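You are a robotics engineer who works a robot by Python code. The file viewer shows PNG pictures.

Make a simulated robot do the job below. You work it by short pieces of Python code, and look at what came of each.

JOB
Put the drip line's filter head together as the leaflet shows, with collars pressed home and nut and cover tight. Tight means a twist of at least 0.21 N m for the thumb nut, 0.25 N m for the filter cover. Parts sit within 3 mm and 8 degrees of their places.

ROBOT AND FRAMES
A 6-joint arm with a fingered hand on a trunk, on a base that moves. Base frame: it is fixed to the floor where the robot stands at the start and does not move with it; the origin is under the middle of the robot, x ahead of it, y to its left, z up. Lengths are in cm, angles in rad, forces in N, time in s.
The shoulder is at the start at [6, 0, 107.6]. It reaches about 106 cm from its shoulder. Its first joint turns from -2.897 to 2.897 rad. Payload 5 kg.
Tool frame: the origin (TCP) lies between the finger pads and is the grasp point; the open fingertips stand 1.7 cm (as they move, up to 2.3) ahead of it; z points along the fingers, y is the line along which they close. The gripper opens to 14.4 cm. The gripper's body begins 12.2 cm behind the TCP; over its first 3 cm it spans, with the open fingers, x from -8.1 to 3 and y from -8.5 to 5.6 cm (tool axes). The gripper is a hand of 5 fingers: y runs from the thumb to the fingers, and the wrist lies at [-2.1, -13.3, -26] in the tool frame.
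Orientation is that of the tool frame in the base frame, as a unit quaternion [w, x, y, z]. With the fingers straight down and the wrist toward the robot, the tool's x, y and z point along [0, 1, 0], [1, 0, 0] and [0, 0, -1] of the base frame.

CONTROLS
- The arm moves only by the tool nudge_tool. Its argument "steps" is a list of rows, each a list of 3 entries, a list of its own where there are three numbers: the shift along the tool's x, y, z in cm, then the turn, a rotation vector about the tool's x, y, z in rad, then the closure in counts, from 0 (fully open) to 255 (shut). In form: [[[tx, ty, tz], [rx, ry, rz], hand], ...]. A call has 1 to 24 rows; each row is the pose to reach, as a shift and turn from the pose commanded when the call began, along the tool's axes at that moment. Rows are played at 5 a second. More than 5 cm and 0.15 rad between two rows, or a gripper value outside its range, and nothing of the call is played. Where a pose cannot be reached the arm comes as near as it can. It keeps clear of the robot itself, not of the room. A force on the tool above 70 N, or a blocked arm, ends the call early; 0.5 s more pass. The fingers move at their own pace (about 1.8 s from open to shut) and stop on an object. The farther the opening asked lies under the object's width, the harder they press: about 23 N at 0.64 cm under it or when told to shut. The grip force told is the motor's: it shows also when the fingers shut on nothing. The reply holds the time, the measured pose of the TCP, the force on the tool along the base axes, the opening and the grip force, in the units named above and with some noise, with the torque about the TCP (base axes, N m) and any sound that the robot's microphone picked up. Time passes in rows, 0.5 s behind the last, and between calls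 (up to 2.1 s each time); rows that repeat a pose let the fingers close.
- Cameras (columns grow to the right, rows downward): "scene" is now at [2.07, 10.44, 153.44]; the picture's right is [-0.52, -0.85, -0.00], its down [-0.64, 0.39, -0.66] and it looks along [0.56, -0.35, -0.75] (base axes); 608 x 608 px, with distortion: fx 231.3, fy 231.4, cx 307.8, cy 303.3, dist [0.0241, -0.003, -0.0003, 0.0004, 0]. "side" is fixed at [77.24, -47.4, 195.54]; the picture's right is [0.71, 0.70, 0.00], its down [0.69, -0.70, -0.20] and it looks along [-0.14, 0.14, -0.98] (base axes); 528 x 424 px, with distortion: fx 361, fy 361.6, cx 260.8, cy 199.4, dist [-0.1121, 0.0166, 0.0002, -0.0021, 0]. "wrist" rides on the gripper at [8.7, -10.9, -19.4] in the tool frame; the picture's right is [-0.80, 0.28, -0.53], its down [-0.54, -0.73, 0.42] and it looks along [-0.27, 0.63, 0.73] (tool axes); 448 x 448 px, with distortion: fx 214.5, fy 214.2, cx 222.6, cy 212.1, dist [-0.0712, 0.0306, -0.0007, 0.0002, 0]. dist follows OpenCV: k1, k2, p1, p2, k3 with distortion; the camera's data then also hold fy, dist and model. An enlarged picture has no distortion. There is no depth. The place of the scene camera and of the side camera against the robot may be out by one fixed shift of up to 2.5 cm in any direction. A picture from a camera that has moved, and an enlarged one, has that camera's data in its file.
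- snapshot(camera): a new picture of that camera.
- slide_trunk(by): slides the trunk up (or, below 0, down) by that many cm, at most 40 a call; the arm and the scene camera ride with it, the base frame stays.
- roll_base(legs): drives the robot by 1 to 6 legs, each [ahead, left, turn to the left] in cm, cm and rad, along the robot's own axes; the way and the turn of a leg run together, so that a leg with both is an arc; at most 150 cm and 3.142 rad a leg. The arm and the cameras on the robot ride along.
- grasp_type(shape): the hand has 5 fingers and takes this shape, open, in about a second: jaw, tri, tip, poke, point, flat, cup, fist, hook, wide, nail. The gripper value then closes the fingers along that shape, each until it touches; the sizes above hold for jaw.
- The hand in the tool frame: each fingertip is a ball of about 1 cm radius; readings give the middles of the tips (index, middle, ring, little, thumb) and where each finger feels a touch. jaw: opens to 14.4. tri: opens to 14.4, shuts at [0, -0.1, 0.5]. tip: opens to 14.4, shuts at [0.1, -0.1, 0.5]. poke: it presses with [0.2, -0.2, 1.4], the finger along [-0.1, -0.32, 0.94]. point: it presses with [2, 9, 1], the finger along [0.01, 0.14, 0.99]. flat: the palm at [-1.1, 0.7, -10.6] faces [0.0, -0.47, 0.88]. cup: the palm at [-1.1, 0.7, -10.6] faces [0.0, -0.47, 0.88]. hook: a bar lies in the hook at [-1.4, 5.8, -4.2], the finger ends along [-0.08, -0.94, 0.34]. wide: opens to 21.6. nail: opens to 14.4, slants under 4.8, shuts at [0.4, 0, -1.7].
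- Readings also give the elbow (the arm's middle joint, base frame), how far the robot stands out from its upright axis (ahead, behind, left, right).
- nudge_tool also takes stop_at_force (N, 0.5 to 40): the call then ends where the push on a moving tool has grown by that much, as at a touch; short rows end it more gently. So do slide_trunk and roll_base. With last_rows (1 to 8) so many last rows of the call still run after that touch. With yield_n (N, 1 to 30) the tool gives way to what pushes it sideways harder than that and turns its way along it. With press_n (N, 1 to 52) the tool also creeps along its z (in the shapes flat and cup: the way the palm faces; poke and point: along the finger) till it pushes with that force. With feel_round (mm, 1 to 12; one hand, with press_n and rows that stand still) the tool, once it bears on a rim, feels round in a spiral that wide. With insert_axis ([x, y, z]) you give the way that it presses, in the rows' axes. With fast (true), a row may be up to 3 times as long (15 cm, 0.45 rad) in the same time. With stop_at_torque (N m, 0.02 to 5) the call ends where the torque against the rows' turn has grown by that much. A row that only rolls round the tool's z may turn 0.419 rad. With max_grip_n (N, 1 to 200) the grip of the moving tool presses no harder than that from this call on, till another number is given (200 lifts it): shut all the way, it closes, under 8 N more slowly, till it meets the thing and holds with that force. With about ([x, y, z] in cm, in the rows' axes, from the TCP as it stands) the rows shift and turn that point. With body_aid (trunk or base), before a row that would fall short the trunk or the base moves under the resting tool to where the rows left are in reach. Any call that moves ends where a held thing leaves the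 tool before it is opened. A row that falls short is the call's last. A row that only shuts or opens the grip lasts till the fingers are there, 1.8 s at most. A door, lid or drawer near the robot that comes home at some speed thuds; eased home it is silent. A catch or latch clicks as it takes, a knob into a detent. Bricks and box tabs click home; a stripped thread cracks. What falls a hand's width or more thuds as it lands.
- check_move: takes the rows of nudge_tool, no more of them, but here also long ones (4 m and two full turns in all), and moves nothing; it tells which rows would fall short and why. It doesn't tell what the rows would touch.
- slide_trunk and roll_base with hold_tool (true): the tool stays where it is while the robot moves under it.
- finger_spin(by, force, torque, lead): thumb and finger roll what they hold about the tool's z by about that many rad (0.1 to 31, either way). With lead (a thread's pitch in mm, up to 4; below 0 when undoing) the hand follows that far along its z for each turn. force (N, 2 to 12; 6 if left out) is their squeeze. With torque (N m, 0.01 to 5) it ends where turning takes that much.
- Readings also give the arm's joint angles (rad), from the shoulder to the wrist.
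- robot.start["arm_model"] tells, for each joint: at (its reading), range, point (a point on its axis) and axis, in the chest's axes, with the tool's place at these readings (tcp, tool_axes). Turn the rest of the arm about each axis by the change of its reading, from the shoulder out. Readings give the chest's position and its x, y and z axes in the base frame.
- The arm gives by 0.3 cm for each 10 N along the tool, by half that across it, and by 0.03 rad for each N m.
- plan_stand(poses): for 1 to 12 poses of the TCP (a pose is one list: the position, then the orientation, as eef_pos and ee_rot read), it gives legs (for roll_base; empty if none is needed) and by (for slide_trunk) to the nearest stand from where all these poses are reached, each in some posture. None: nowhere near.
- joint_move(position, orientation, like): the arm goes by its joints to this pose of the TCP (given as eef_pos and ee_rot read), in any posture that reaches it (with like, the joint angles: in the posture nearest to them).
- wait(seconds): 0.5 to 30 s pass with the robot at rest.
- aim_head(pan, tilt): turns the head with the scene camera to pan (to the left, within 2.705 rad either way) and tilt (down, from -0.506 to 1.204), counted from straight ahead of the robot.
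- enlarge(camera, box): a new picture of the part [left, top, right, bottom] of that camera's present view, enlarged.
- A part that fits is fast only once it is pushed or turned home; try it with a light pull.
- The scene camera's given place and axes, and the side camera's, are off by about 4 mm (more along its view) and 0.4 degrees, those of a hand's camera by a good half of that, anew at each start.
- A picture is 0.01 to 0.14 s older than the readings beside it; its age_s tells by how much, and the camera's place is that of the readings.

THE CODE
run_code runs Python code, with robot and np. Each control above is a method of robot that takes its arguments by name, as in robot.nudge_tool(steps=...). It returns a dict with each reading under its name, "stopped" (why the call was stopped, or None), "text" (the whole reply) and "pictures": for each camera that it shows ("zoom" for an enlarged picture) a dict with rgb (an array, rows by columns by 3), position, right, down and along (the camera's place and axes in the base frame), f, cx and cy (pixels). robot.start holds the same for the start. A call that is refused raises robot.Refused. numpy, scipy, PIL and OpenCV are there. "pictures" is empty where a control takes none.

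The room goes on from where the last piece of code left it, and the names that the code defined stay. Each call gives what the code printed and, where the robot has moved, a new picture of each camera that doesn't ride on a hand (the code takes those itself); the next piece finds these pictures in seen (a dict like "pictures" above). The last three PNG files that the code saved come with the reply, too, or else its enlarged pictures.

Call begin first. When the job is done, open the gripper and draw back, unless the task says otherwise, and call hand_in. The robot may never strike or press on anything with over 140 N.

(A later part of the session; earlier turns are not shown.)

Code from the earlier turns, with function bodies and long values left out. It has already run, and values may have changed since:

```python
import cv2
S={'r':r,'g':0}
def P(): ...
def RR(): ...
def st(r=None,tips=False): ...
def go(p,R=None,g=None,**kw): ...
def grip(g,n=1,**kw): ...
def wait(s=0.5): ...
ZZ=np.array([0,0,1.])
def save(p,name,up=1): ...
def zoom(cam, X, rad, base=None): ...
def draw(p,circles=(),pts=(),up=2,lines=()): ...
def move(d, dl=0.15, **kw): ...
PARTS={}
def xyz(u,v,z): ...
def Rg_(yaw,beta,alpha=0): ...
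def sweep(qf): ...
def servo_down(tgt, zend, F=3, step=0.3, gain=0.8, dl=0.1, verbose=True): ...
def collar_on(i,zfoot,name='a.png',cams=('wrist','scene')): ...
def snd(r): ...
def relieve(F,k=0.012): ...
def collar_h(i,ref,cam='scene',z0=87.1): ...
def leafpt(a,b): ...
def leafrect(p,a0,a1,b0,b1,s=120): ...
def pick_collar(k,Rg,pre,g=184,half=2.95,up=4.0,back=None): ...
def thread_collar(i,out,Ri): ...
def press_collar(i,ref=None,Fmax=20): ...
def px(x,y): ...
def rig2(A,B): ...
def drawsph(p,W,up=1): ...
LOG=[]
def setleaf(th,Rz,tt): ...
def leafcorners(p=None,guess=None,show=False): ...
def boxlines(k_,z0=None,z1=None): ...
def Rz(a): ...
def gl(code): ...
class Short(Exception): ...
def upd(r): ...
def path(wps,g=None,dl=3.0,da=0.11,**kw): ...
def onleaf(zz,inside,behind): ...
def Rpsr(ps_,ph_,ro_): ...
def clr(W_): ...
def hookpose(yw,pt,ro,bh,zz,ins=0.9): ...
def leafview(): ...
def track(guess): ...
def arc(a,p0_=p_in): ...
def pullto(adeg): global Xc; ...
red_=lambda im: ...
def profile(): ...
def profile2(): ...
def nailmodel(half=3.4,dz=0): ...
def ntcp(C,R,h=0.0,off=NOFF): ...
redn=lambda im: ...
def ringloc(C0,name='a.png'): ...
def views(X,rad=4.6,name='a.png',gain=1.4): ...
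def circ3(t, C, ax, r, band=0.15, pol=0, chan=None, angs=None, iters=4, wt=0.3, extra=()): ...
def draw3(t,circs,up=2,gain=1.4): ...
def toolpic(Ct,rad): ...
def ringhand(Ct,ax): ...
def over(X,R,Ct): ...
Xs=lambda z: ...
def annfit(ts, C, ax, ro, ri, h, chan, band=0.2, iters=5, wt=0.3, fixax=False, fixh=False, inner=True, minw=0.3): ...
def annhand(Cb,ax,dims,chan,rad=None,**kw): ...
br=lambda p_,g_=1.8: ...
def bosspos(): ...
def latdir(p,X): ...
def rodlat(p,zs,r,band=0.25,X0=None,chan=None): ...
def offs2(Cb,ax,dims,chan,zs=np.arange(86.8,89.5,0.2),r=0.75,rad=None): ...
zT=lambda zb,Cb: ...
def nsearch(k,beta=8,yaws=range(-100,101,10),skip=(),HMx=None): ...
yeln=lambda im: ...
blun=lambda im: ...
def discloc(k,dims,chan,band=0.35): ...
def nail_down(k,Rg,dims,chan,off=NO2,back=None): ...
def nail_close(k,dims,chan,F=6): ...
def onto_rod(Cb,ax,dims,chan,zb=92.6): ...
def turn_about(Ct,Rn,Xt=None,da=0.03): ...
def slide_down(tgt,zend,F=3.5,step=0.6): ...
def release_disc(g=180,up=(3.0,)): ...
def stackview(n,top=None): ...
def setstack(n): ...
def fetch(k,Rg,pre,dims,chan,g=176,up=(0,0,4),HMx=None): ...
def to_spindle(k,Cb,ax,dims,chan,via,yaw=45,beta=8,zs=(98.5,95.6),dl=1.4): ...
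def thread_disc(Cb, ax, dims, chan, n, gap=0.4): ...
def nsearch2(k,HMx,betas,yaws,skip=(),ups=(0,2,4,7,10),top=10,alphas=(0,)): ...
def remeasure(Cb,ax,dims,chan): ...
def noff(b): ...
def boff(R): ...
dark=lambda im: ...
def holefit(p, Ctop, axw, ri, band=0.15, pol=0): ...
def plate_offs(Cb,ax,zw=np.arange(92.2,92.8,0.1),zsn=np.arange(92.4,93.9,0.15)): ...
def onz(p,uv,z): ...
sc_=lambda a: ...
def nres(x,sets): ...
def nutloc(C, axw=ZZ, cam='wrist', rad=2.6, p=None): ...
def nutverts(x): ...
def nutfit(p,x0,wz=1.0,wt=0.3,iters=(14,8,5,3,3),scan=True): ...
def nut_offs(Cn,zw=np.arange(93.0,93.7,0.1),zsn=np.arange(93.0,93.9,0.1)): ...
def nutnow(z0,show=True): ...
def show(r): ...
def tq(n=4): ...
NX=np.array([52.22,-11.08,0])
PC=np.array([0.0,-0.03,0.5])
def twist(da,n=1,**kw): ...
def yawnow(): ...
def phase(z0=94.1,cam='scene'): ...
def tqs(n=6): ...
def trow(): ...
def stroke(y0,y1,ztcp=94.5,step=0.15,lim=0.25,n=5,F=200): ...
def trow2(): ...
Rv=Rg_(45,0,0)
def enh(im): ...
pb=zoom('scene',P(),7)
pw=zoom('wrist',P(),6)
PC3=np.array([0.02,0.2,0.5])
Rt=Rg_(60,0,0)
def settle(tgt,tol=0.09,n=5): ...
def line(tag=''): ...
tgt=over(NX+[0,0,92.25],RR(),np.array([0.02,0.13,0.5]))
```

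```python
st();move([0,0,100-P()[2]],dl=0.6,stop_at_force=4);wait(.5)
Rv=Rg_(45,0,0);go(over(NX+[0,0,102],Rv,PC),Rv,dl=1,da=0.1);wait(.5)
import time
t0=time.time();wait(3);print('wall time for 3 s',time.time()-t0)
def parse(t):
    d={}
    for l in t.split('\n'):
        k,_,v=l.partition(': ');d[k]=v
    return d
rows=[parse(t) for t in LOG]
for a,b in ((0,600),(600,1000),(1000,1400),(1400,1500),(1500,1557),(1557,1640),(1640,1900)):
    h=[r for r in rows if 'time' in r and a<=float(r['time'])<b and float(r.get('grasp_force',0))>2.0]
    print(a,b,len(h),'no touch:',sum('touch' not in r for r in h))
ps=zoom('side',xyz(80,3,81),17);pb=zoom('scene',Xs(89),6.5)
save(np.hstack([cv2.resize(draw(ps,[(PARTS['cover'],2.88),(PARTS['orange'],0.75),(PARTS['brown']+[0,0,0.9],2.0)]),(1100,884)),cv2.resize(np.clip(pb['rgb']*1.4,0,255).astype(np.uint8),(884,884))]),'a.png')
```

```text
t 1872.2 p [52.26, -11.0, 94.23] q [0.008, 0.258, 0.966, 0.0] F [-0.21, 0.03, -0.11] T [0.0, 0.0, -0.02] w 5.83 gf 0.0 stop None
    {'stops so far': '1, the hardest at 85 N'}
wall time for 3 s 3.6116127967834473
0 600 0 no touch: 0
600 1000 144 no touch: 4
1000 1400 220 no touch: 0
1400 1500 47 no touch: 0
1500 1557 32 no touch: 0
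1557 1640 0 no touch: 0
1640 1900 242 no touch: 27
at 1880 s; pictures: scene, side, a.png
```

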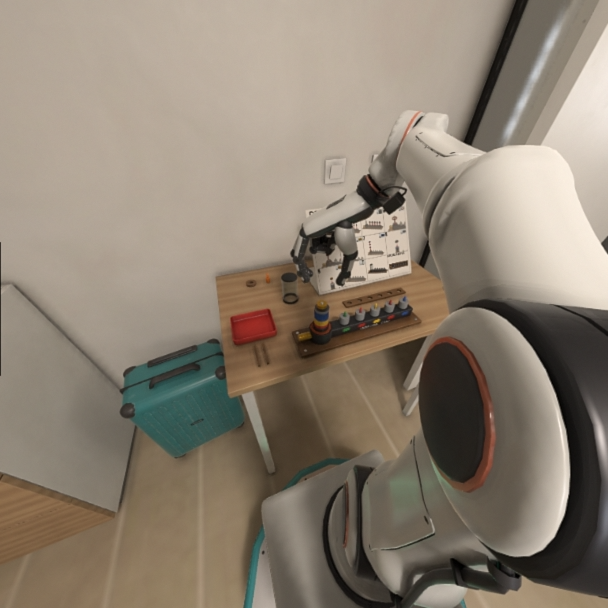

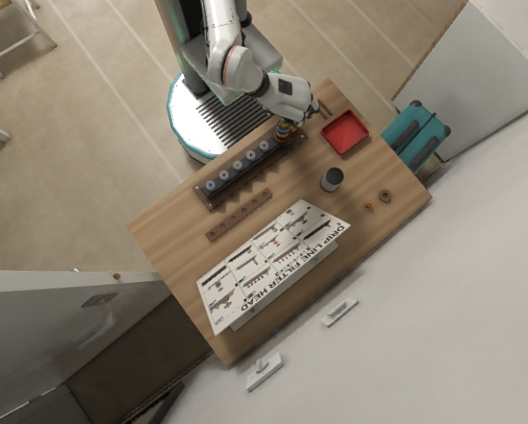

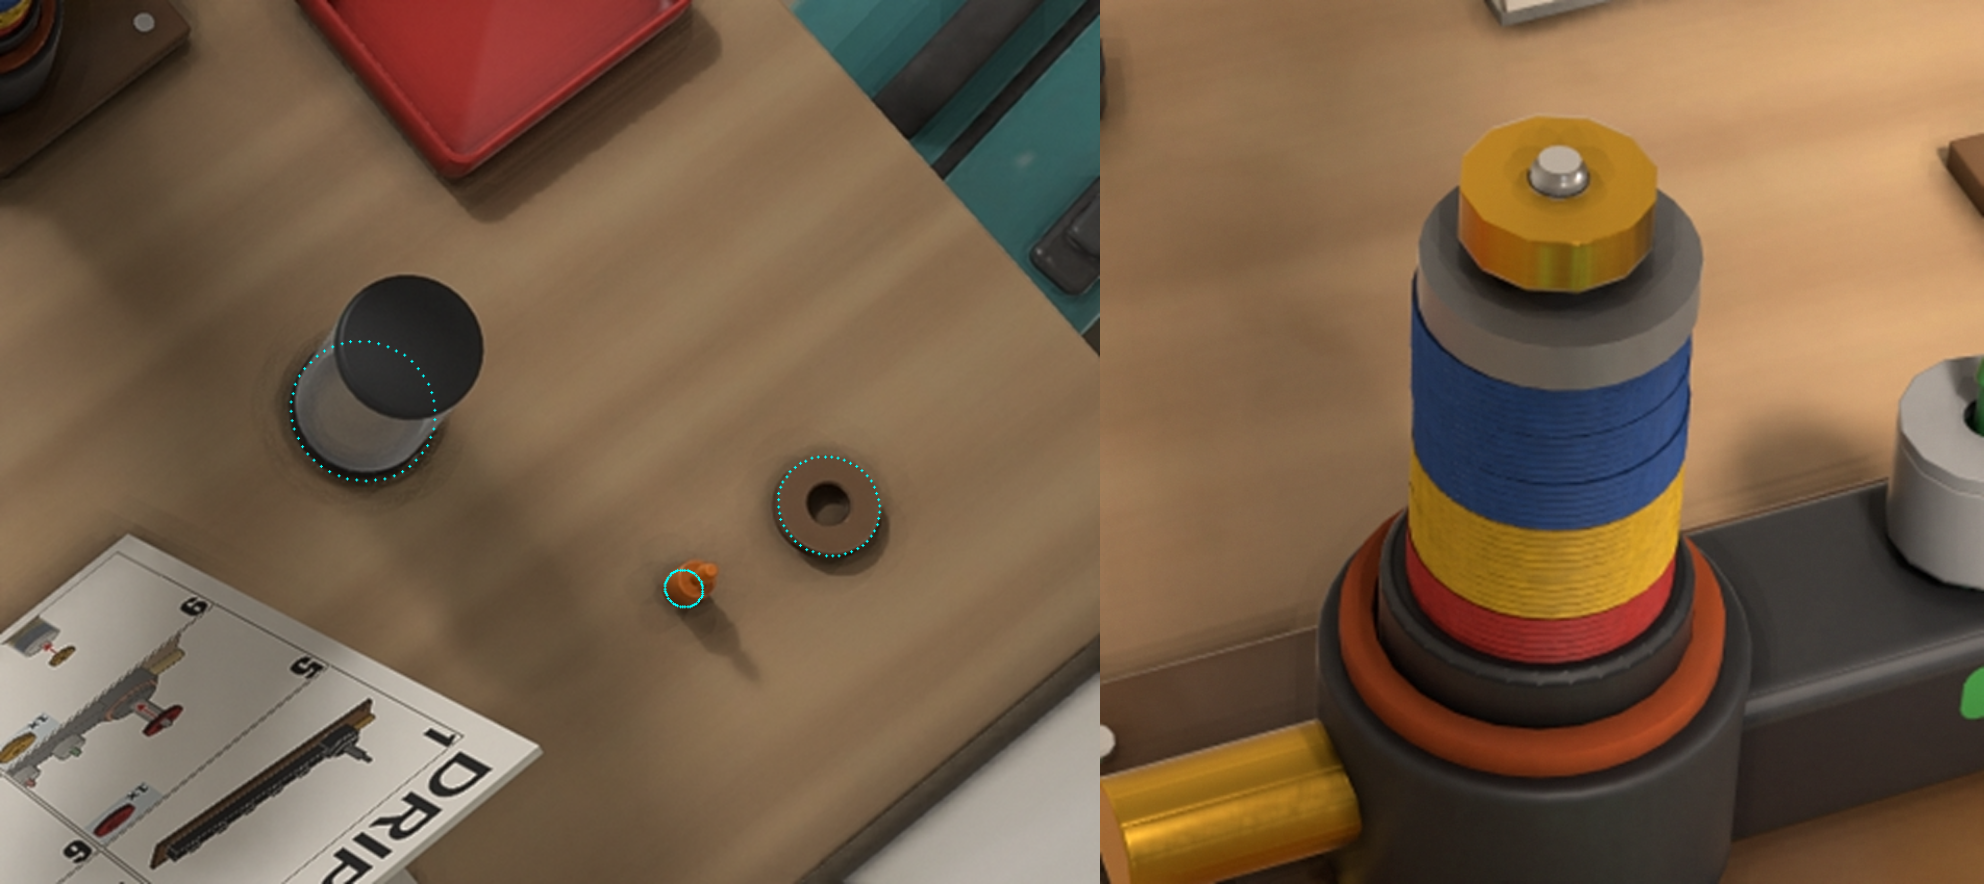

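```python
last=None;n=0
for r in rows:
    if 'time' in r and 600<=float(r['time'])<1000 and float(r.get('grasp_force',0))>2.0 and (float(r.get('grasp_force',0))>15 or 'touch' not in r):
        t=float(r['time'])
        if last is None or t-last>1.5 or 'touch' not in r:
            tp=eval(r['fingertips']);print(t,r['shape'],r['eef_pos'],r['ft_force'],r.get('mean force'),'w',r['gripper_width'],r['grasp_force'],tp[0],tp[4],r.get('touch'));last=t;n+=1
        if n>45: break
```

```text
697.0 tip [50.72, -23.8, 86.84] [-2.2, 4.4, 2.2] [-1.51, 3.53, 1.9] w 2.08 22.2 [0.02, 1.8, 0.51] [0.09, -2.31, 0.44] [[0.08, 1.21, 0.57], -, -, -, [0.13, -1.59, 0.37]]
699.0 tip [50.72, -23.79, 86.82] [-1.8, 1.8, 5.4] [-1.45, 2.95, 4.78] w 2.06 22.0 [0.02, 1.8, 0.51] [0.16, -2.29, 0.38] [[0.17, 1.14, 0.51], -, -, -, [0.15, -1.52, 0.39]]
701.5 tip [50.71, -23.71, 86.75] [-3.3, 4.1, 13.7] None w 2.09 22.0 [0.02, 1.8, 0.51] [0.15, -2.36, 0.43] [[0.22, 1.12, 0.51], -, -, -, [0.01, -1.6, 0.43]]
703.3 tip [50.67, -23.68, 86.73] [-2.1, 3.1, 14.3] [-2.34, 2.72, 14.6] w 2.13 21.8 [0.02, 1.8, 0.51] [0.09, -2.33, 0.32] [[0.09, 1.19, 0.48], -, -, -, [-0.04, -1.51, 0.5]]
704.9 tip [50.78, -23.75, 86.66] [-1.5, 1.6, 20.6] None w 2.14 21.5 [0.02, 1.8, 0.51] [0.03, -2.3, 0.48] [[0.1, 1.17, 0.51], -, -, -, [-0.06, -1.5, 0.44]]
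706.6 tip [50.76, -23.75, 86.71] [0.5, 1.0, 12.0] None w 2.13 22.0 [0.02, 1.8, 0.51] [0.03, -2.3, 0.48] [[0.12, 1.16, 0.44], -, -, -, [0.01, -1.42, 0.34]]
708.3 tip [50.62, -23.59, 86.82] [1.3, 1.5, 4.3] None w 2.13 22.4 [0.08, 1.9, 0.55] [0.03, -2.3, 0.48] [[0.1, 1.21, 0.49], -, -, -, [-0.09, -1.42, 0.4]]
710.0 tip [50.64, -23.59, 86.83] [-0.4, 1.2, 2.9] [0.09, 1.87, 2.49] w 2.1 21.6 [0.13, 1.81, 0.49] [0.03, -2.3, 0.48] [[0.05, 1.15, 0.48], -, -, -, [-0.13, -1.46, 0.42]]
711.8 tip [50.64, -23.56, 86.86] [-0.6, -1.4, -1.2] None w 2.05 22.2 [0.05, 1.86, 0.47] [0.03, -2.3, 0.48] [[0.14, 1.25, 0.52], -, -, -, [-0.14, -1.5, 0.42]]
713.5 tip [50.65, -23.59, 87.0] [2.4, 0.2, -4.6] [2.21, -0.5, -4.8] w 2.05 21.7 [0.12, 1.93, 0.61] [0.03, -2.3, 0.48] [[0.11, 1.18, 0.56], -, -, -, [-0.08, -1.45, 0.5]]
833.4 tip [51.05, -18.33, 87.13] [2.5, -0.2, 1.4] [2.77, -0.1, 1.54] w 2.3 21.4 [0.13, 2.15, 0.49] [0.06, -2.03, 0.33] [[0.19, 1.58, 0.51], -, -, -, [0.08, -1.17, 0.46]]
835.5 tip [51.08, -18.33, 87.09] [-0.7, -0.9, 6.6] [-0.08, -0.04, 6.28] w 2.33 21.6 [0.13, 2.15, 0.49] [0.06, -2.03, 0.33] [[0.12, 1.49, 0.49], -, -, -, [0.08, -1.21, 0.36]]
837.1 tip [51.06, -18.18, 86.91] [1.2, 0.5, 9.4] [1.64, -0.26, 9.88] w 2.34 22.3 [0.13, 2.15, 0.49] [0.07, -2.0, 0.36] [[0.15, 1.45, 0.46], -, -, -, [0.02, -1.23, 0.38]]
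839.2 tip [51.1, -18.17, 86.87] [-1.5, -0.1, 15.9] None w 2.36 21.8 [0.13, 2.15, 0.49] [0.03, -2.03, 0.4] [[0.05, 1.36, 0.56], -, -, -, [0.01, -1.21, 0.42]]
841.1 tip [51.15, -18.2, 86.91] [-0.3, 0.2, 18.1] [-1.23, -0.3, 18.55] w 2.35 22.0 [0.13, 2.15, 0.49] [0.03, -2.03, 0.4] [[0.11, 1.52, 0.43], -, -, -, [-0.06, -1.21, 0.32]]
842.9 tip [51.13, -18.21, 86.89] [-0.3, 1.3, 19.4] None w 2.36 21.6 [0.13, 2.15, 0.49] [0.03, -2.03, 0.4] [[0.09, 1.55, 0.49], -, -, -, [-0.02, -1.2, 0.39]]
845.5 tip [51.13, -18.2, 86.9] [-0.9, 1.8, 17.1] None w 2.35 22.2 [0.13, 2.15, 0.49] [-0.08, -2.02, 0.45] [[0.06, 1.52, 0.52], -, -, -, [-0.02, -1.15, 0.37]]
847.1 tip [51.11, -18.21, 86.94] [2.1, 0.3, 10.7] None w 2.35 22.1 [0.13, 2.15, 0.49] [-0.02, -1.94, 0.42] [[0.18, 1.57, 0.54], -, -, -, [-0.06, -1.13, 0.37]]
848.9 tip [51.24, -18.15, 87.05] [1.7, 1.1, 3.8] None w 2.26 21.4 [0.13, 2.15, 0.49] [-0.02, -1.94, 0.42] [[0.06, 1.51, 0.5], -, -, -, [-0.02, -1.18, 0.37]]
850.5 tip [51.21, -18.12, 87.06] [2.3, -0.7, 1.7] [1.91, -0.74, 1.34] w 2.24 22.1 [0.13, 2.15, 0.49] [-0.02, -1.94, 0.42] [[0.08, 1.56, 0.41], -, -, -, [-0.02, -1.21, 0.36]]
852.3 tip [51.18, -18.15, 86.87] [0.7, -0.4, -4.6] None w 2.19 21.7 [0.13, 2.15, 0.49] [-0.02, -2.13, 0.42] [[0.16, 1.37, 0.53], -, -, -, [0.01, -1.22, 0.43]]
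853.9 tip [51.18, -18.14, 86.85] [0.7, -1.8, 0.1] None w 2.19 22.1 [0.13, 2.15, 0.49] [0.01, -2.0, 0.43] [[0.12, 1.42, 0.52], -, -, -, [0.01, -1.27, 0.39]]
875.3 nail [73.37, 4.68, 96.82] [-0.9, 0.0, 1.0] [0.0, -0.07, -0.16] w 6.94 9.8 [-0.01, 3.2, 0.15] [0.09, -3.35, 0.21] None
875.9 nail [73.37, 4.68, 96.82] [0.1, -0.1, 0.4] [0.18, -0.32, 0.18] w 6.94 9.9 [-0.01, 3.2, 0.15] [0.09, -3.35, 0.21] None
894.8 nail [73.37, 4.67, 96.82] [0.8, -0.5, -0.4] [0.04, -0.02, 0.02] w 6.88 10.2 [0.11, 3.28, -0.03] [0.09, -3.27, 0.18] None
895.8 nail [73.37, 4.67, 96.82] [0.2, -0.1, 0.1] [0.08, -0.13, -0.07] w 6.88 10.0 [0.11, 3.28, -0.03] [0.09, -3.27, 0.18] None
at 1880 s; pictures: none, as the robot has not moved
```

```python
Rt=Rg_(45,0,0);S['g']=150
go(over(NX+[0,0,95.6],Rt,PC),Rt,dl=1,da=0.12)
ty=Rt[:,1];tgt=over(NX+[0,0,93.72],Rt,np.array([0,-1.3,0.42]))
servo_down(tgt,tgt[2],F=2.5,step=0.6,dl=0.2,verbose=False);print(settle(tgt));wait(.5)
for i in range(12):
    move(ty*0.12,dl=0.12,stop_at_force=6);r=wait(.5);B=P()+RR()@np.array(r['fingertips'][4]);rr=np.linalg.norm((B-NX)[:2])
    print('thumb r %.2f z %.2f'%(rr,B[2]),r['ft_force'],r['mean force'],r['ft_torque'],r['grasp_force'],[t for t in (r.get('touch') or []) if t])
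    if np.linalg.norm(r['mean force'])>6: break
views(Xs(94),3.6)
move(-ty*1.0,dl=0.3);st()
```

```text
[-0.039 -0.009 -0.01 ]
thumb r 2.84 z 93.54 [-0.6, 0.0, 1.7] [-0.08, -0.03, 1.53] [-0.05, 0.06, 0.06] 0.1 []
thumb r 2.79 z 93.60 [-0.5, 0.2, 0.8] [-0.29, -0.19, 2.54] [-0.02, 0.06, -0.01] 0.0 []
thumb r 2.63 z 93.78 [-0.5, -0.9, 3.3] [-0.74, -0.5, 3.37] [-0.12, 0.04, 0.01] 0.1 []
thumb r 2.63 z 93.78 [-0.5, -0.2, 2.9] [-0.4, -0.6, 3.36] [-0.1, 0.05, -0.03] 0.2 []
thumb r 2.46 z 93.76 [-1.0, -0.2, 3.4] [-1.21, -0.47, 4.96] [-0.11, 0.04, -0.02] 0.1 []
thumb r 2.27 z 93.82 [-1.7, -0.9, 4.0] [-1.18, -0.62, 4.91] [-0.08, 0.08, 0.02] 0.0 []
thumb r 2.35 z 93.76 [-0.9, -1.2, 4.9] [-1.16, -1.54, 5.39] [-0.15, 0.14, 0.03] 0.1 []
thumb r 2.24 z 93.74 [-1.1, -2.4, 4.1] [-1.55, -1.8, 5.26] [-0.07, 0.1, 0.0] 0.0 []
thumb r 2.19 z 93.76 [-1.7, -2.9, 5.4] [-1.54, -2.07, 5.77] [-0.17, 0.16, -0.01] 0.0 []
t 1900.8 p [53.11, -10.18, 93.97] q [0.0, 0.384, 0.923, -0.002] F [0.0, 0.0, 1.1] T [0.01, 0.05, -0.01] w 5.88 gf 0.0 stop None
    {"joints allow a turn about the tool's z of": [1.047, -0.873], 'stops so far': '1, the hardest at 85 N'}
at 1901 s; pictures: scene, side, a.png
```

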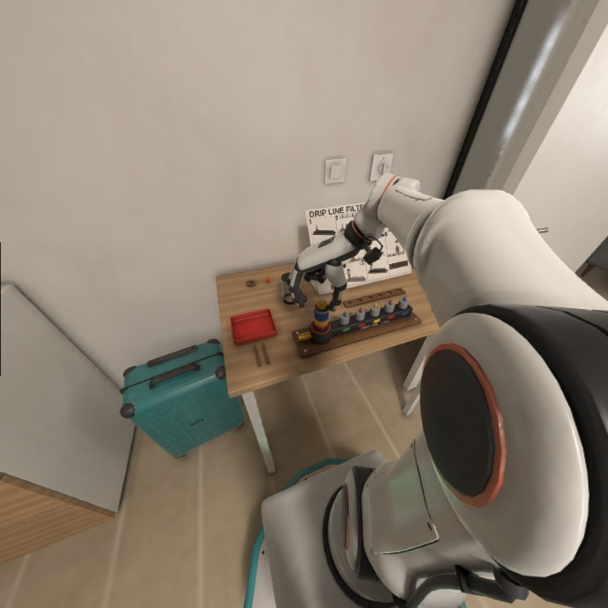

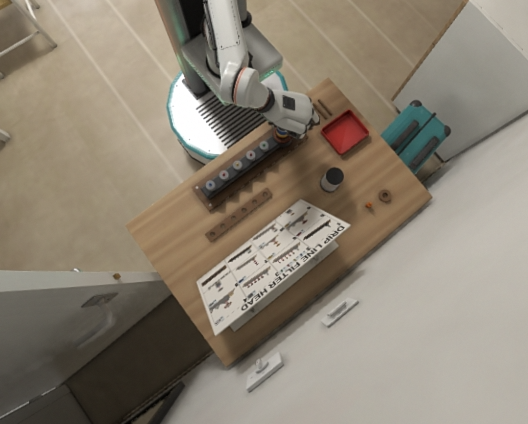

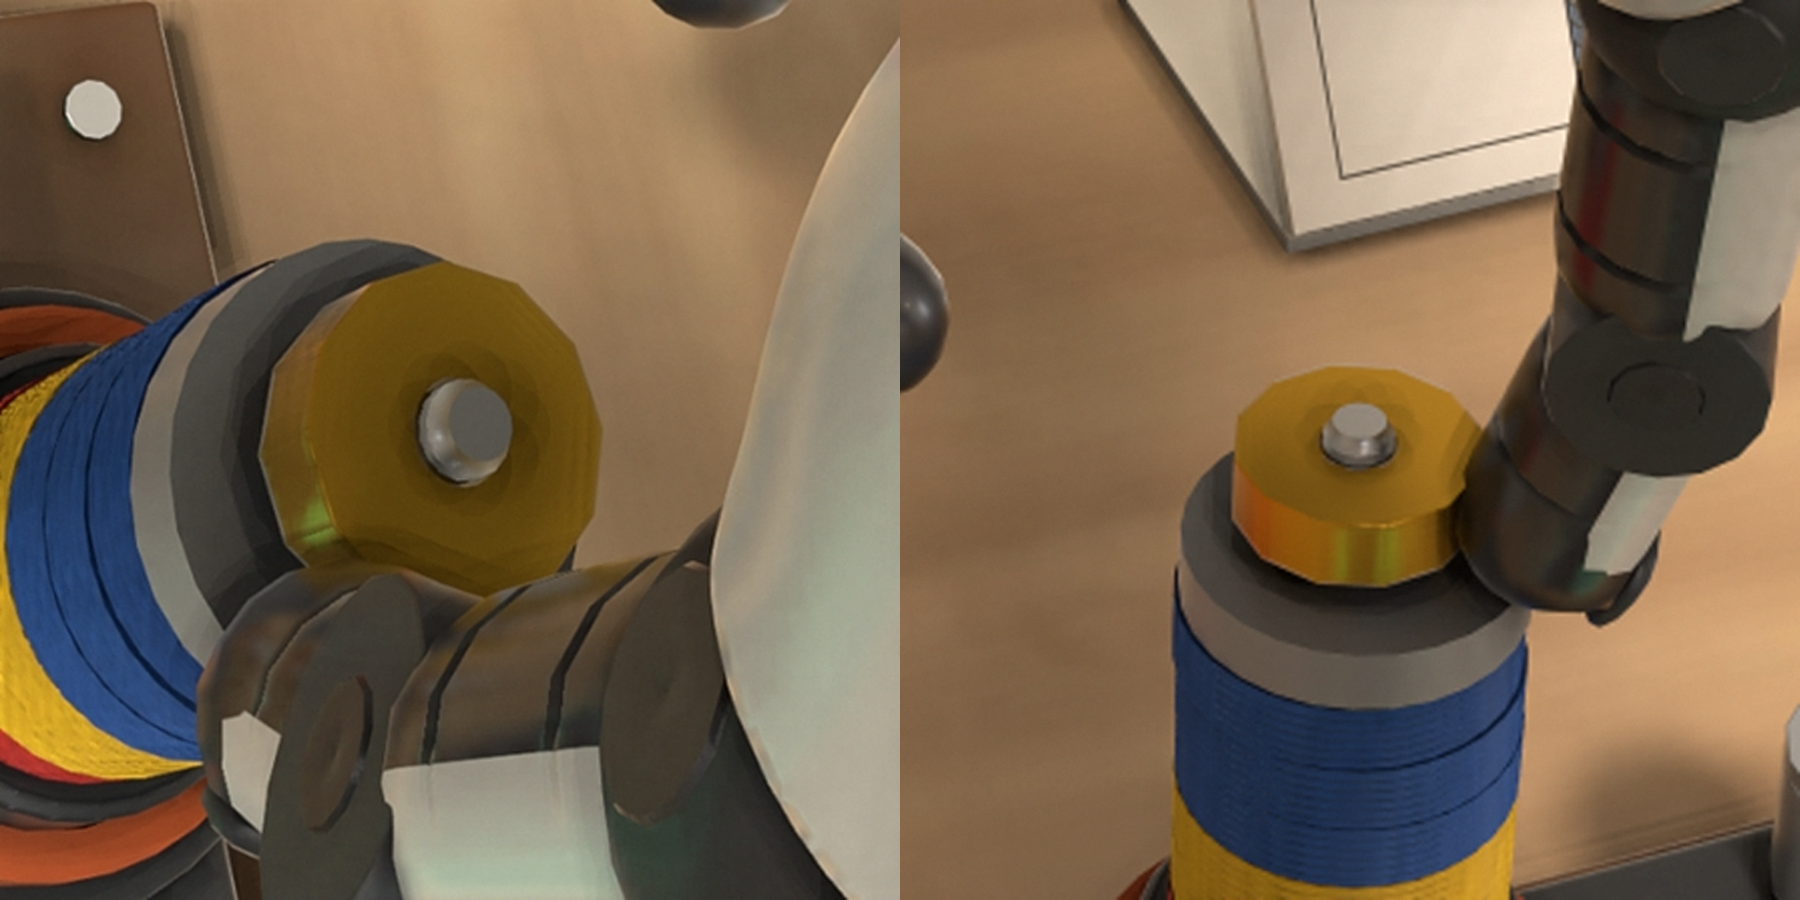

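```python
tgt=over(NX+[0,0,94.02],Rt,np.array([0,-1.45,0.42]))
print(settle(tgt));wait(.5)
def probe(dirv,n,step=0.1,Fmax=7,k=4):
    for i in range(n):
        move(dirv*step,dl=step,stop_at_force=6);r=wait(.5);B=P()+RR()@np.array(r['fingertips'][k]);rr=np.linalg.norm((B-NX)[:2])
        print('tip r %.2f z %.2f'%(rr,B[2]),r['ft_force'],r['mean force'],r['ft_torque'],r['grasp_force'],[t for t in (r.get('touch') or []) if t],r['fingertips'][k])
        if np.linalg.norm(r['mean force'])>Fmax: break
probe(ty,14)
views(Xs(94),3.6)
move(-ty*1.0,dl=0.3);st()
```

```text
[ 0.045  0.005 -0.07 ]
tip r 2.62 z 93.81 [-0.4, 0.1, -1.1] [-0.05, -0.29, 0.02] [-0.01, 0.0, -0.03] 0.0 [] [-0.01, -4.1, 0.54]
tip r 2.66 z 93.94 [0.0, -1.1, 0.3] [-0.47, -0.23, 0.18] [-0.05, -0.01, 0.02] 0.0 [[-0.01, -3.13, 0.52]] [0.02, -4.23, 0.5]
tip r 2.43 z 93.91 [-0.3, -2.0, 0.3] [-0.86, -1.22, -0.42] [0.0, 0.02, 0.04] 0.0 [[0.15, -3.21, 0.42]] [0.01, -4.19, 0.39]
tip r 2.43 z 93.91 [-1.9, -3.2, 0.4] [-1.34, -2.55, 0.38] [-0.02, 0.03, -0.03] 0.0 [[0.03, -3.24, 0.53]] [0.0, -4.13, 0.49]
tip r 2.33 z 94.02 [-3.4, -4.1, 0.2] [-2.76, -3.72, 0.13] [-0.02, 0.02, 0.01] 0.0 [[0.08, -3.31, 0.45]] [-0.03, -4.17, 0.39]
tip r 2.35 z 94.00 [-4.7, -4.4, -0.6] [-3.83, -4.6, -0.09] [-0.01, -0.04, -0.02] 0.0 [[0.09, -3.28, 0.41]] [0.04, -4.2, 0.48]
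tip r 2.33 z 94.07 [-5.7, -7.8, 0.2] [-5.25, -6.3, -0.48] [-0.02, 0.05, -0.01] 0.0 [[0.14, -3.32, 0.41]] [-0.01, -4.21, 0.38]
t 1911.1 p [53.09, -10.28, 94.32] q [0.0, 0.383, 0.924, -0.001] F [-0.7, -1.2, -1.1] T [-0.01, 0.01, 0.03] w 5.62 gf 0.0 stop None
    {'touch': [None, None, None, None, [0.06, -2.54, 0.37]], "joints allow a turn about the tool's z of": [1.047, -0.873], 'stops so far': '1, the hardest at 85 N'}
at 1911 s; pictures: scene, side, a.png
```

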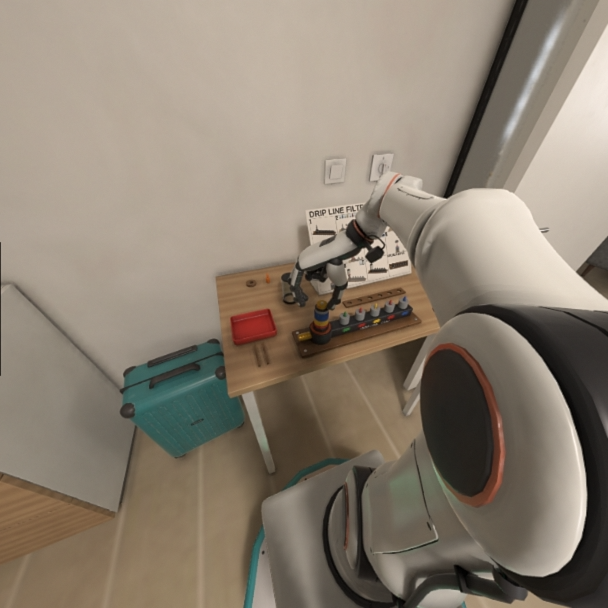

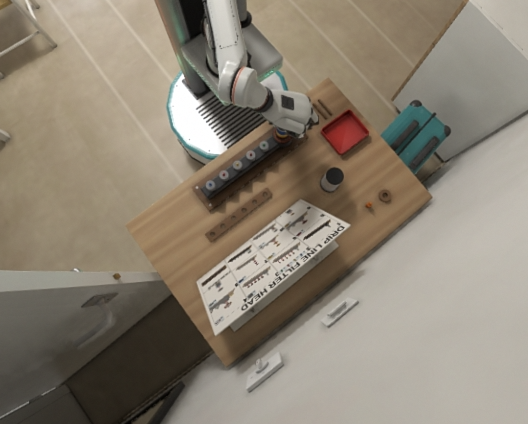

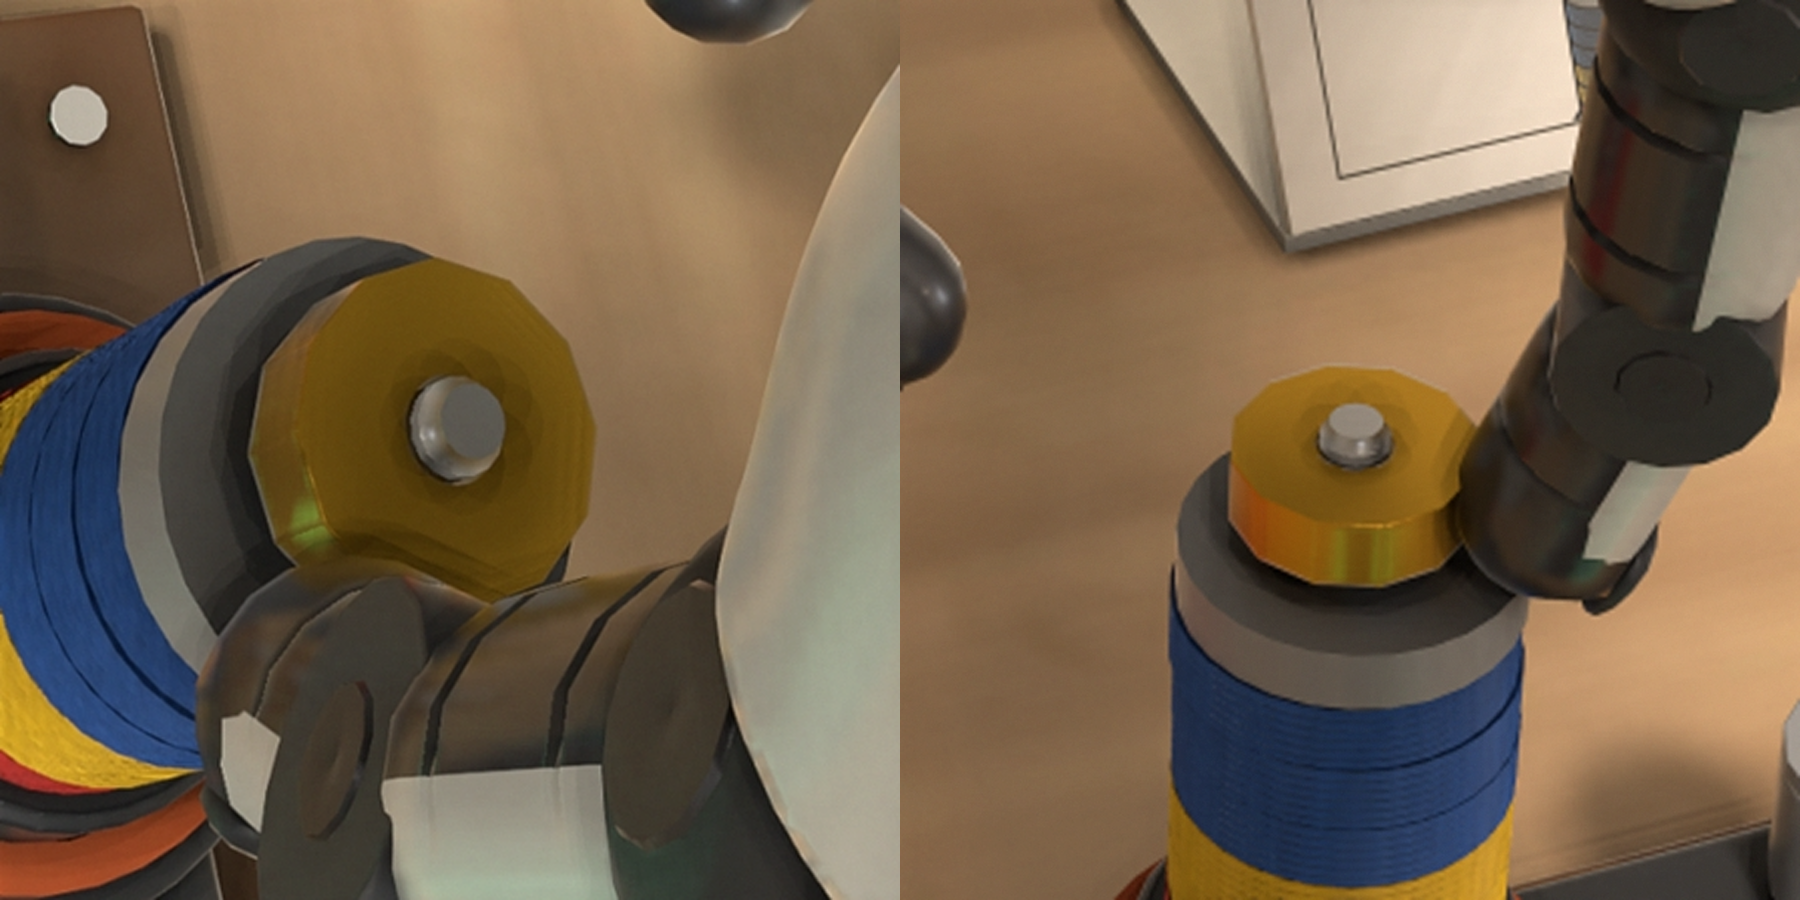

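```python
move(-ty*0.6+[0,0,1.5],dl=0.3);grip(140,2);grip(186,2,max_grip_n=200)
PC3=np.array([0.02,0.12,0.48]);Rt=Rg_(75,0,-1.5)
go(over(NX+[0,0,95.5],Rt,PC3),Rt,dl=1,da=0.12);tgt=over(NX+[0,0,94.03],Rt,PC3)
servo_down(tgt,tgt[2]+0.05,F=2.5,step=0.5,dl=0.2,verbose=False);print(settle(tgt,0.07));wait(.5);print(phase(),phase(cam='wrist'))
def tipsw(): return [(round(np.linalg.norm((B-NX)[:2]),2),round(B[2],2)) for B in [P()+RR()@np.array(S['r']['fingertips'][k]) for k in (0,1,4)]]
grip(203,2);line();print(np.array(tipsw()).tolist())
for Fg in (3,6,10):
    grip(255,3,max_grip_n=Fg);wait(.5);line(Fg);print('    ',np.array(tipsw()).tolist(),phase()[0],phase(cam='wrist')[0])
    if np.linalg.norm(S['r']['mean force'])>4 or S['r']['gripper_width']<1.7: break
views(Xs(94.2),3.6)
```

```text
[ 0.025 -0.097  0.113]
(np.float64(14.3), (73, 109)) (np.float64(13.1), (91, 125))
 P [ 52.24 -11.3   94.63] F [-0.1, 0.2, -0.8] [0.08, -0.09, -0.14] T [0.02, 0.01, 0.03] w 3.11 0.1 
    tips [[1.17, 2.5, 0.54], [-1.19, 2.33, 0.45], [0.1, -2.61, 0.36]] touch []
[[2.55, 94.16], [2.48, 94.24], [2.81, 94.2]]
3 P [ 52.24 -11.26  94.63] F [0.7, 1.8, -0.1] [0.39, 1.74, -0.47] T [0.02, -0.01, -0.02] w 2.2 3.5 
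    tips [[1.16, 1.92, 0.54], [-1.21, 1.88, 0.59], [0.06, -2.14, 0.31]] touch [[0.82, 1.19, 0.51], [-0.68, 1.23, 0.54], [-0.12, -1.2, 0.39]]
     [[2.08, 94.15], [2.15, 94.09], [2.3, 94.26]] 12.0 14.3
6 P [ 52.24 -11.27  94.64] F [0.3, 1.6, 0.5] [0.44, 1.52, -0.1] T [-0.04, -0.01, -0.01] w 1.99 5.7 
    tips [[1.16, 1.92, 0.54], [-1.21, 1.88, 0.59], [-0.05, -2.2, 0.41]] touch [[0.77, 1.16, 0.58], [-0.68, 1.3, 0.59], [-0.01, -1.21, 0.42]]
     [[2.07, 94.16], [2.14, 94.1], [2.37, 94.17]] 12.8 13.4
10 P [ 52.25 -11.26  94.6 ] F [0.5, 2.7, -0.6] [0.41, 1.95, -0.3] T [-0.01, -0.02, -0.04] w 2.12 9.8 
    tips [[1.24, 1.8, 0.48], [-1.24, 1.83, 0.44], [0.12, -2.11, 0.32]] touch [[0.8, 1.24, 0.49], [-0.61, 1.31, 0.47], [-0.1, -1.19, 0.37]]
     [[2.02, 94.17], [2.13, 94.21], [2.27, 94.22]] 12.4 13.3
at 1929 s; pictures: scene, side, a.png
```

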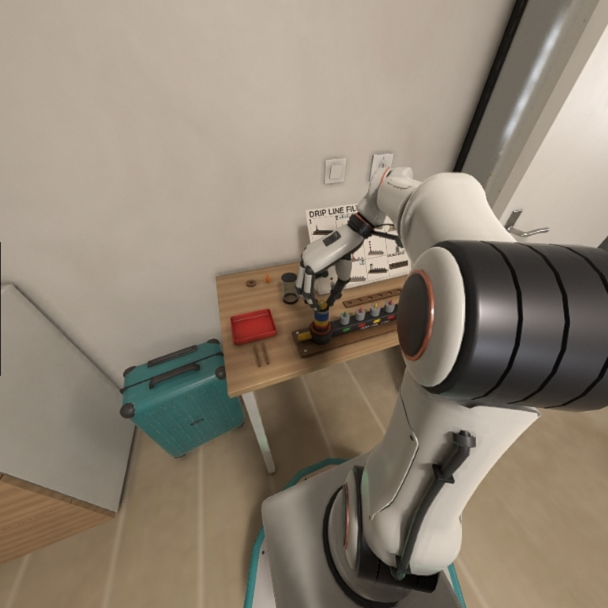

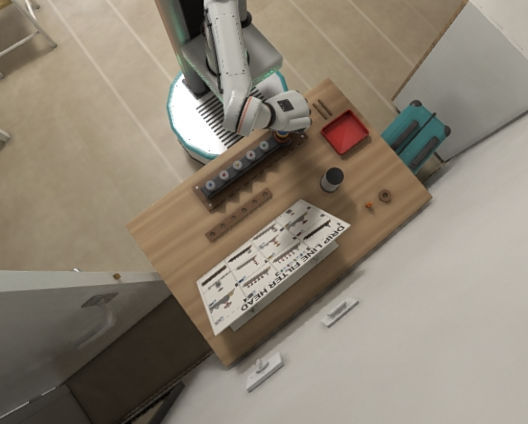

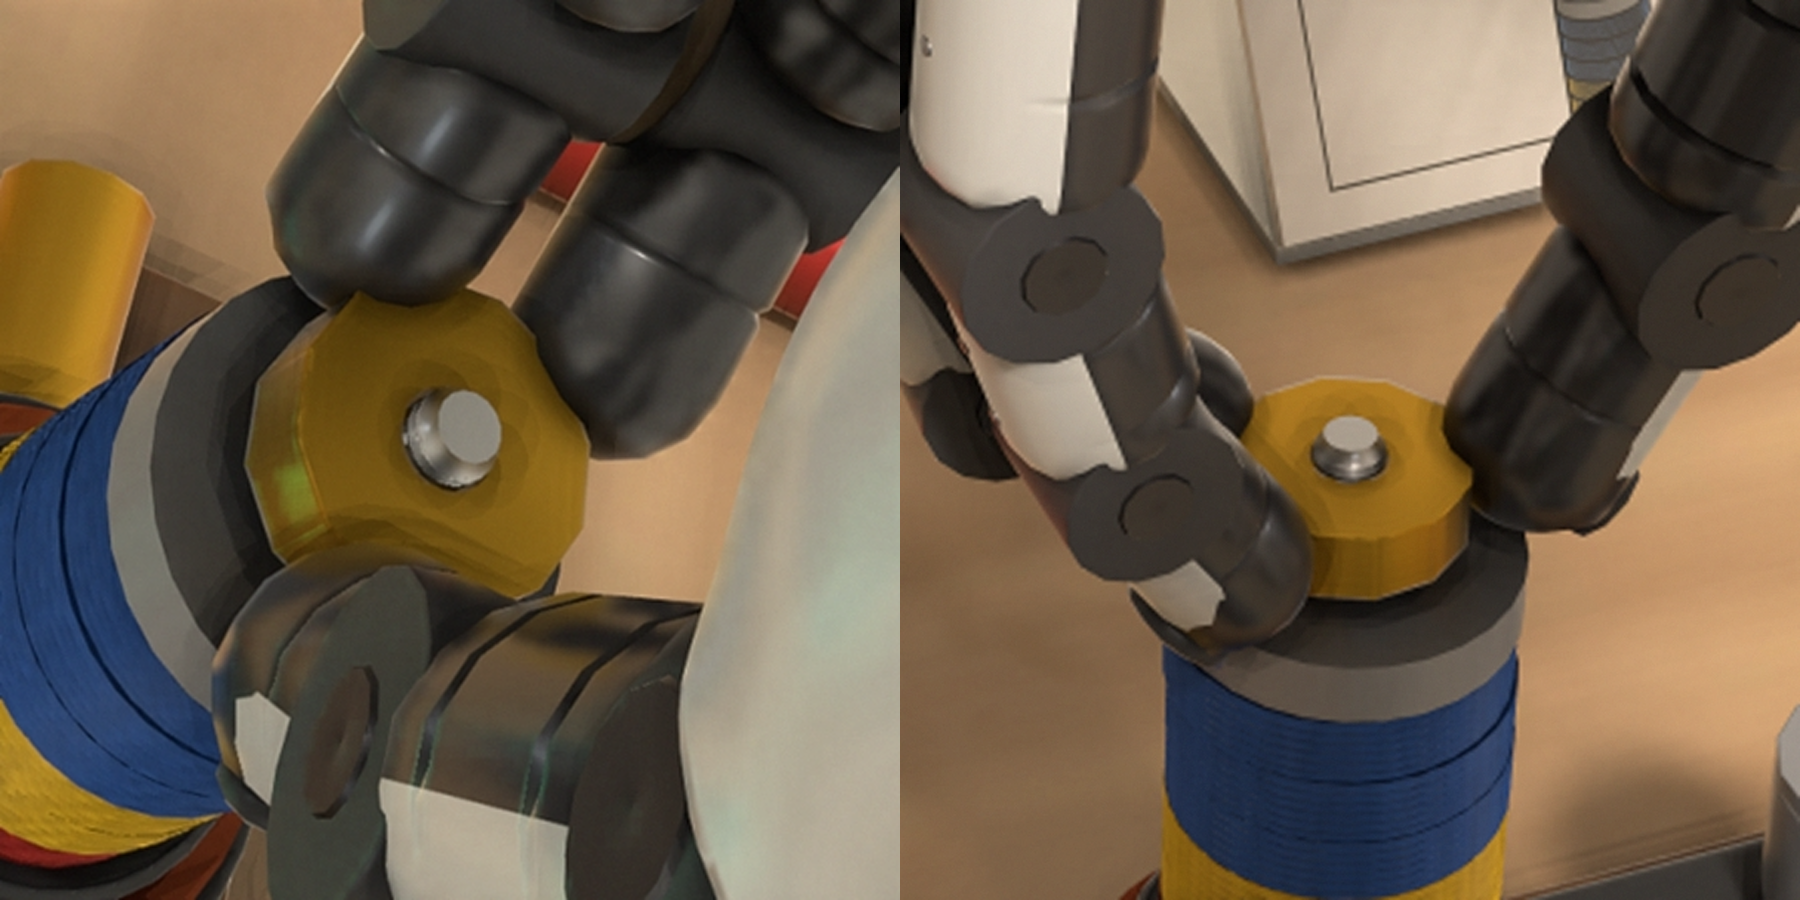

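```python
def vtwist(da,n=1,ax0=None,**kw):
    ax0=NX if ax0 is None else ax0;ab=RR().T@(np.r_[ax0[:2],P()[2]]-P());rv=RR().T@(-ZZ)
    rows=[[[0,0,0],(rv*da*(i+1)/n).tolist(),float(S['g'])] for i in range(n)]
    return upd(robot.nudge_tool(steps=rows,about=ab.tolist(),**kw))
def tz_axis(n=3):
    T=[];F=[]
    for i in range(n):
        r=wait(.5);f=np.array(r['mean force']);d=(P()-NX)[:2]/100;T.append(r['ft_torque'][2]+d[0]*f[1]-d[1]*f[0]-0.01);F.append(f)
    return np.mean(T),np.std(T),np.mean(F,0)
def trow3():
    m,sd,F=tz_axis();r=S['r'];print('yaw %.1f'%yawnow(),'Tz %.3f sd %.3f'%(m,sd),F.round(1),'gf',r['grasp_force'],'w',r['gripper_width'],np.array(tipsw()).tolist(),'x',[r['fingertips'][k][0] for k in (0,1,4)],'phase',phase(cam='wrist')[0],phase()[0],[l for t in LOG[-5:] for l in t.split('\n') if 'heard' in l]);return m,F
grip(255,3,max_grip_n=16);m,F=trow3()
for i in range(16):
    r=vtwist(0.1 if m<0.1 else 0.045,2,stop_at_force=10)
    if r['stopped']: print(r['stopped']);break
    m,F=trow3();tw=np.array(tipsw())
    if m>0.30 or np.linalg.norm(F)>6 or tw[:,0].min()<1.75 or yawnow()<2: break
views(Xs(94.2),3.6)
```

```text
yaw 75.3 Tz -0.066 sd 0.012 [ 0.1  1.5 -0.1] gf 15.5 w 2.07 [[2.01, 94.16], [2.13, 94.15], [2.28, 94.21]] x [1.24, -1.33, 0.12] phase 13.5 13.0 []
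yaw 69.6 Tz -0.010 sd 0.014 [-1.9 -0.2  0. ] gf 15.7 w 1.98 [[2.28, 94.04], [2.05, 94.07], [2.08, 94.2]] x [1.35, -1.34, -0.13] phase 12.8 11.2 []
yaw 64.0 Tz 0.155 sd 0.021 [-2.8  1.2 -0. ] gf 15.9 w 1.92 [[2.28, 94.06], [2.03, 94.07], [2.1, 94.19]] x [1.35, -1.34, -0.08] phase 13.4 12.4 []
yaw 61.6 Tz 0.205 sd 0.018 [-3.1  0.8  0.1] gf 15.6 w 1.9 [[1.99, 94.02], [2.0, 94.11], [2.07, 94.22]] x [1.27, -1.33, 0.09] phase 11.7 12.7 []
yaw 58.9 Tz 0.194 sd 0.014 [-3.5  1.3 -0.1] gf 16.2 w 1.89 [[2.0, 94.01], [1.97, 94.11], [2.09, 94.22]] x [1.27, -1.33, 0.09] phase 10.4 12.6 []
yaw 56.3 Tz 0.231 sd 0.012 [-6.3  0.8  0.2] gf 16.1 w 1.89 [[1.97, 94.11], [1.94, 94.12], [2.25, 94.16]] x [1.27, -1.27, -0.03] phase 11.9 12.2 []
at 1943 s; pictures: scene, side, a.png
```

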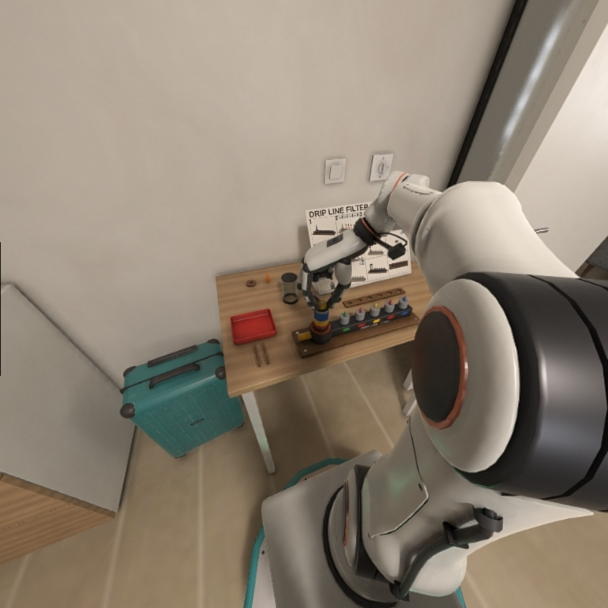

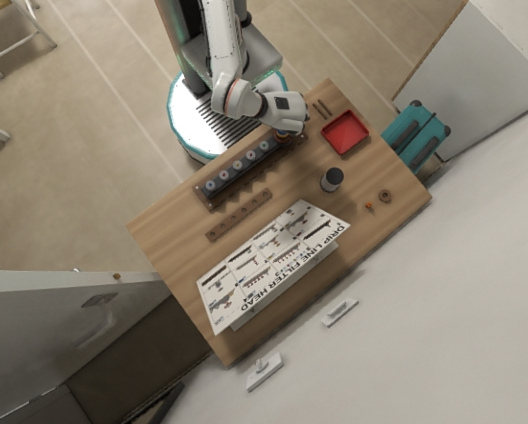

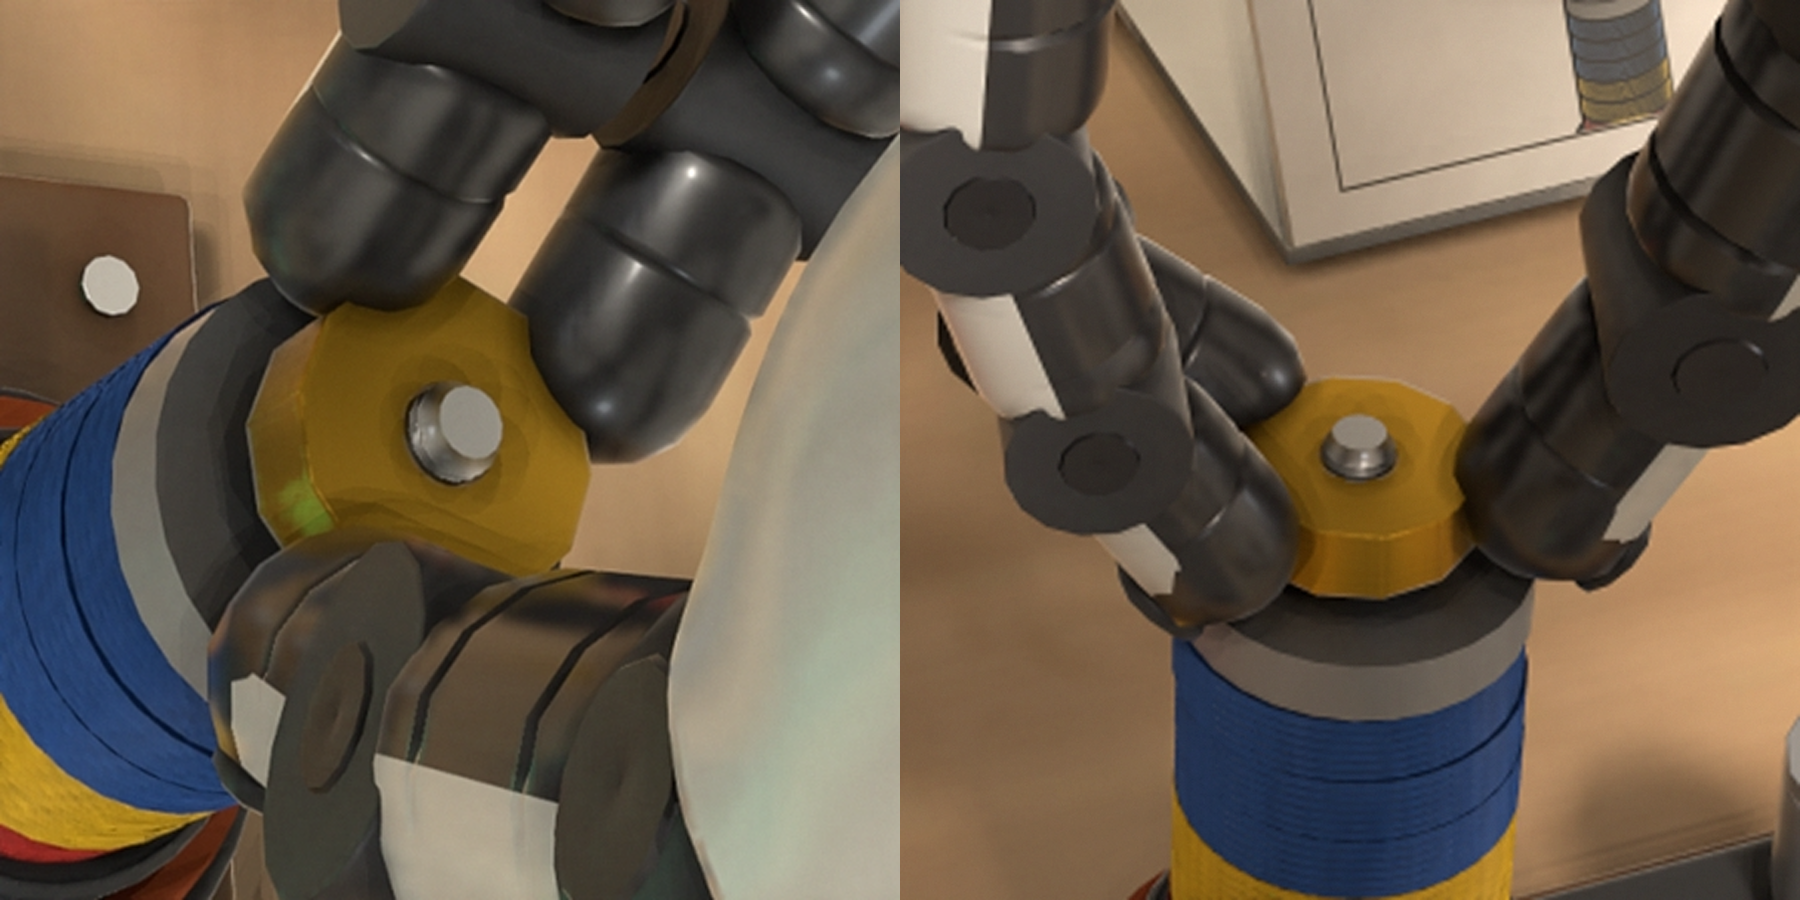

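```python
def unload(n=3,lim=2.0):
    for i in range(n):
        F=np.array(wait(.5)['mean force'])
        if np.linalg.norm(F[:2])<lim: break
        move(np.r_[np.clip(F[:2]*0.022,-0.15,0.15),0],dl=0.2)
    return F
print(unload());grip(255,3,max_grip_n=200);m,F=trow3()
for i in range(10):
    r=vtwist(0.045,2,stop_at_force=10);print('    at once',r['ft_torque'])
    if r['stopped']: print(r['stopped']);break
    m,F=trow3();tw=np.array(tipsw())
    if m>0.33 or np.linalg.norm(F)>9 or tw[:,0].min()<1.7 or abs(F[2])>4: break
    if np.linalg.norm(F[:2])>3.5: unload(2)
views(Xs(94.2),3.6)
```

```text
[ 0.11 -0.78  0.24]
yaw 56.3 Tz 0.201 sd 0.013 [ 1.2 -2.2  0.5] gf 23.4 w 1.84 [[1.93, 93.99], [2.04, 94.08], [2.22, 93.98]] x [1.27, -1.25, -0.05] phase 9.6 12.3 []
    at once [-0.02, -0.01, 0.23]
yaw 54.0 Tz 0.267 sd 0.013 [ 1.5 -1.6 -0.2] gf 23.3 w 1.82 [[1.91, 93.98], [1.99, 94.02], [2.17, 94.05]] x [1.18, -1.25, 0.02] phase 10.7 11.5 []
    at once [0.01, -0.05, 0.35]
yaw 51.6 Tz 0.362 sd 0.009 [ 0.6 -1.8 -0.2] gf 23.8 w 1.82 [[2.04, 94.03], [1.89, 94.07], [2.1, 94.12]] x [1.18, -1.25, -0.05] phase 8.4 12.0 []
at 1952 s; pictures: scene, side, a.png
```

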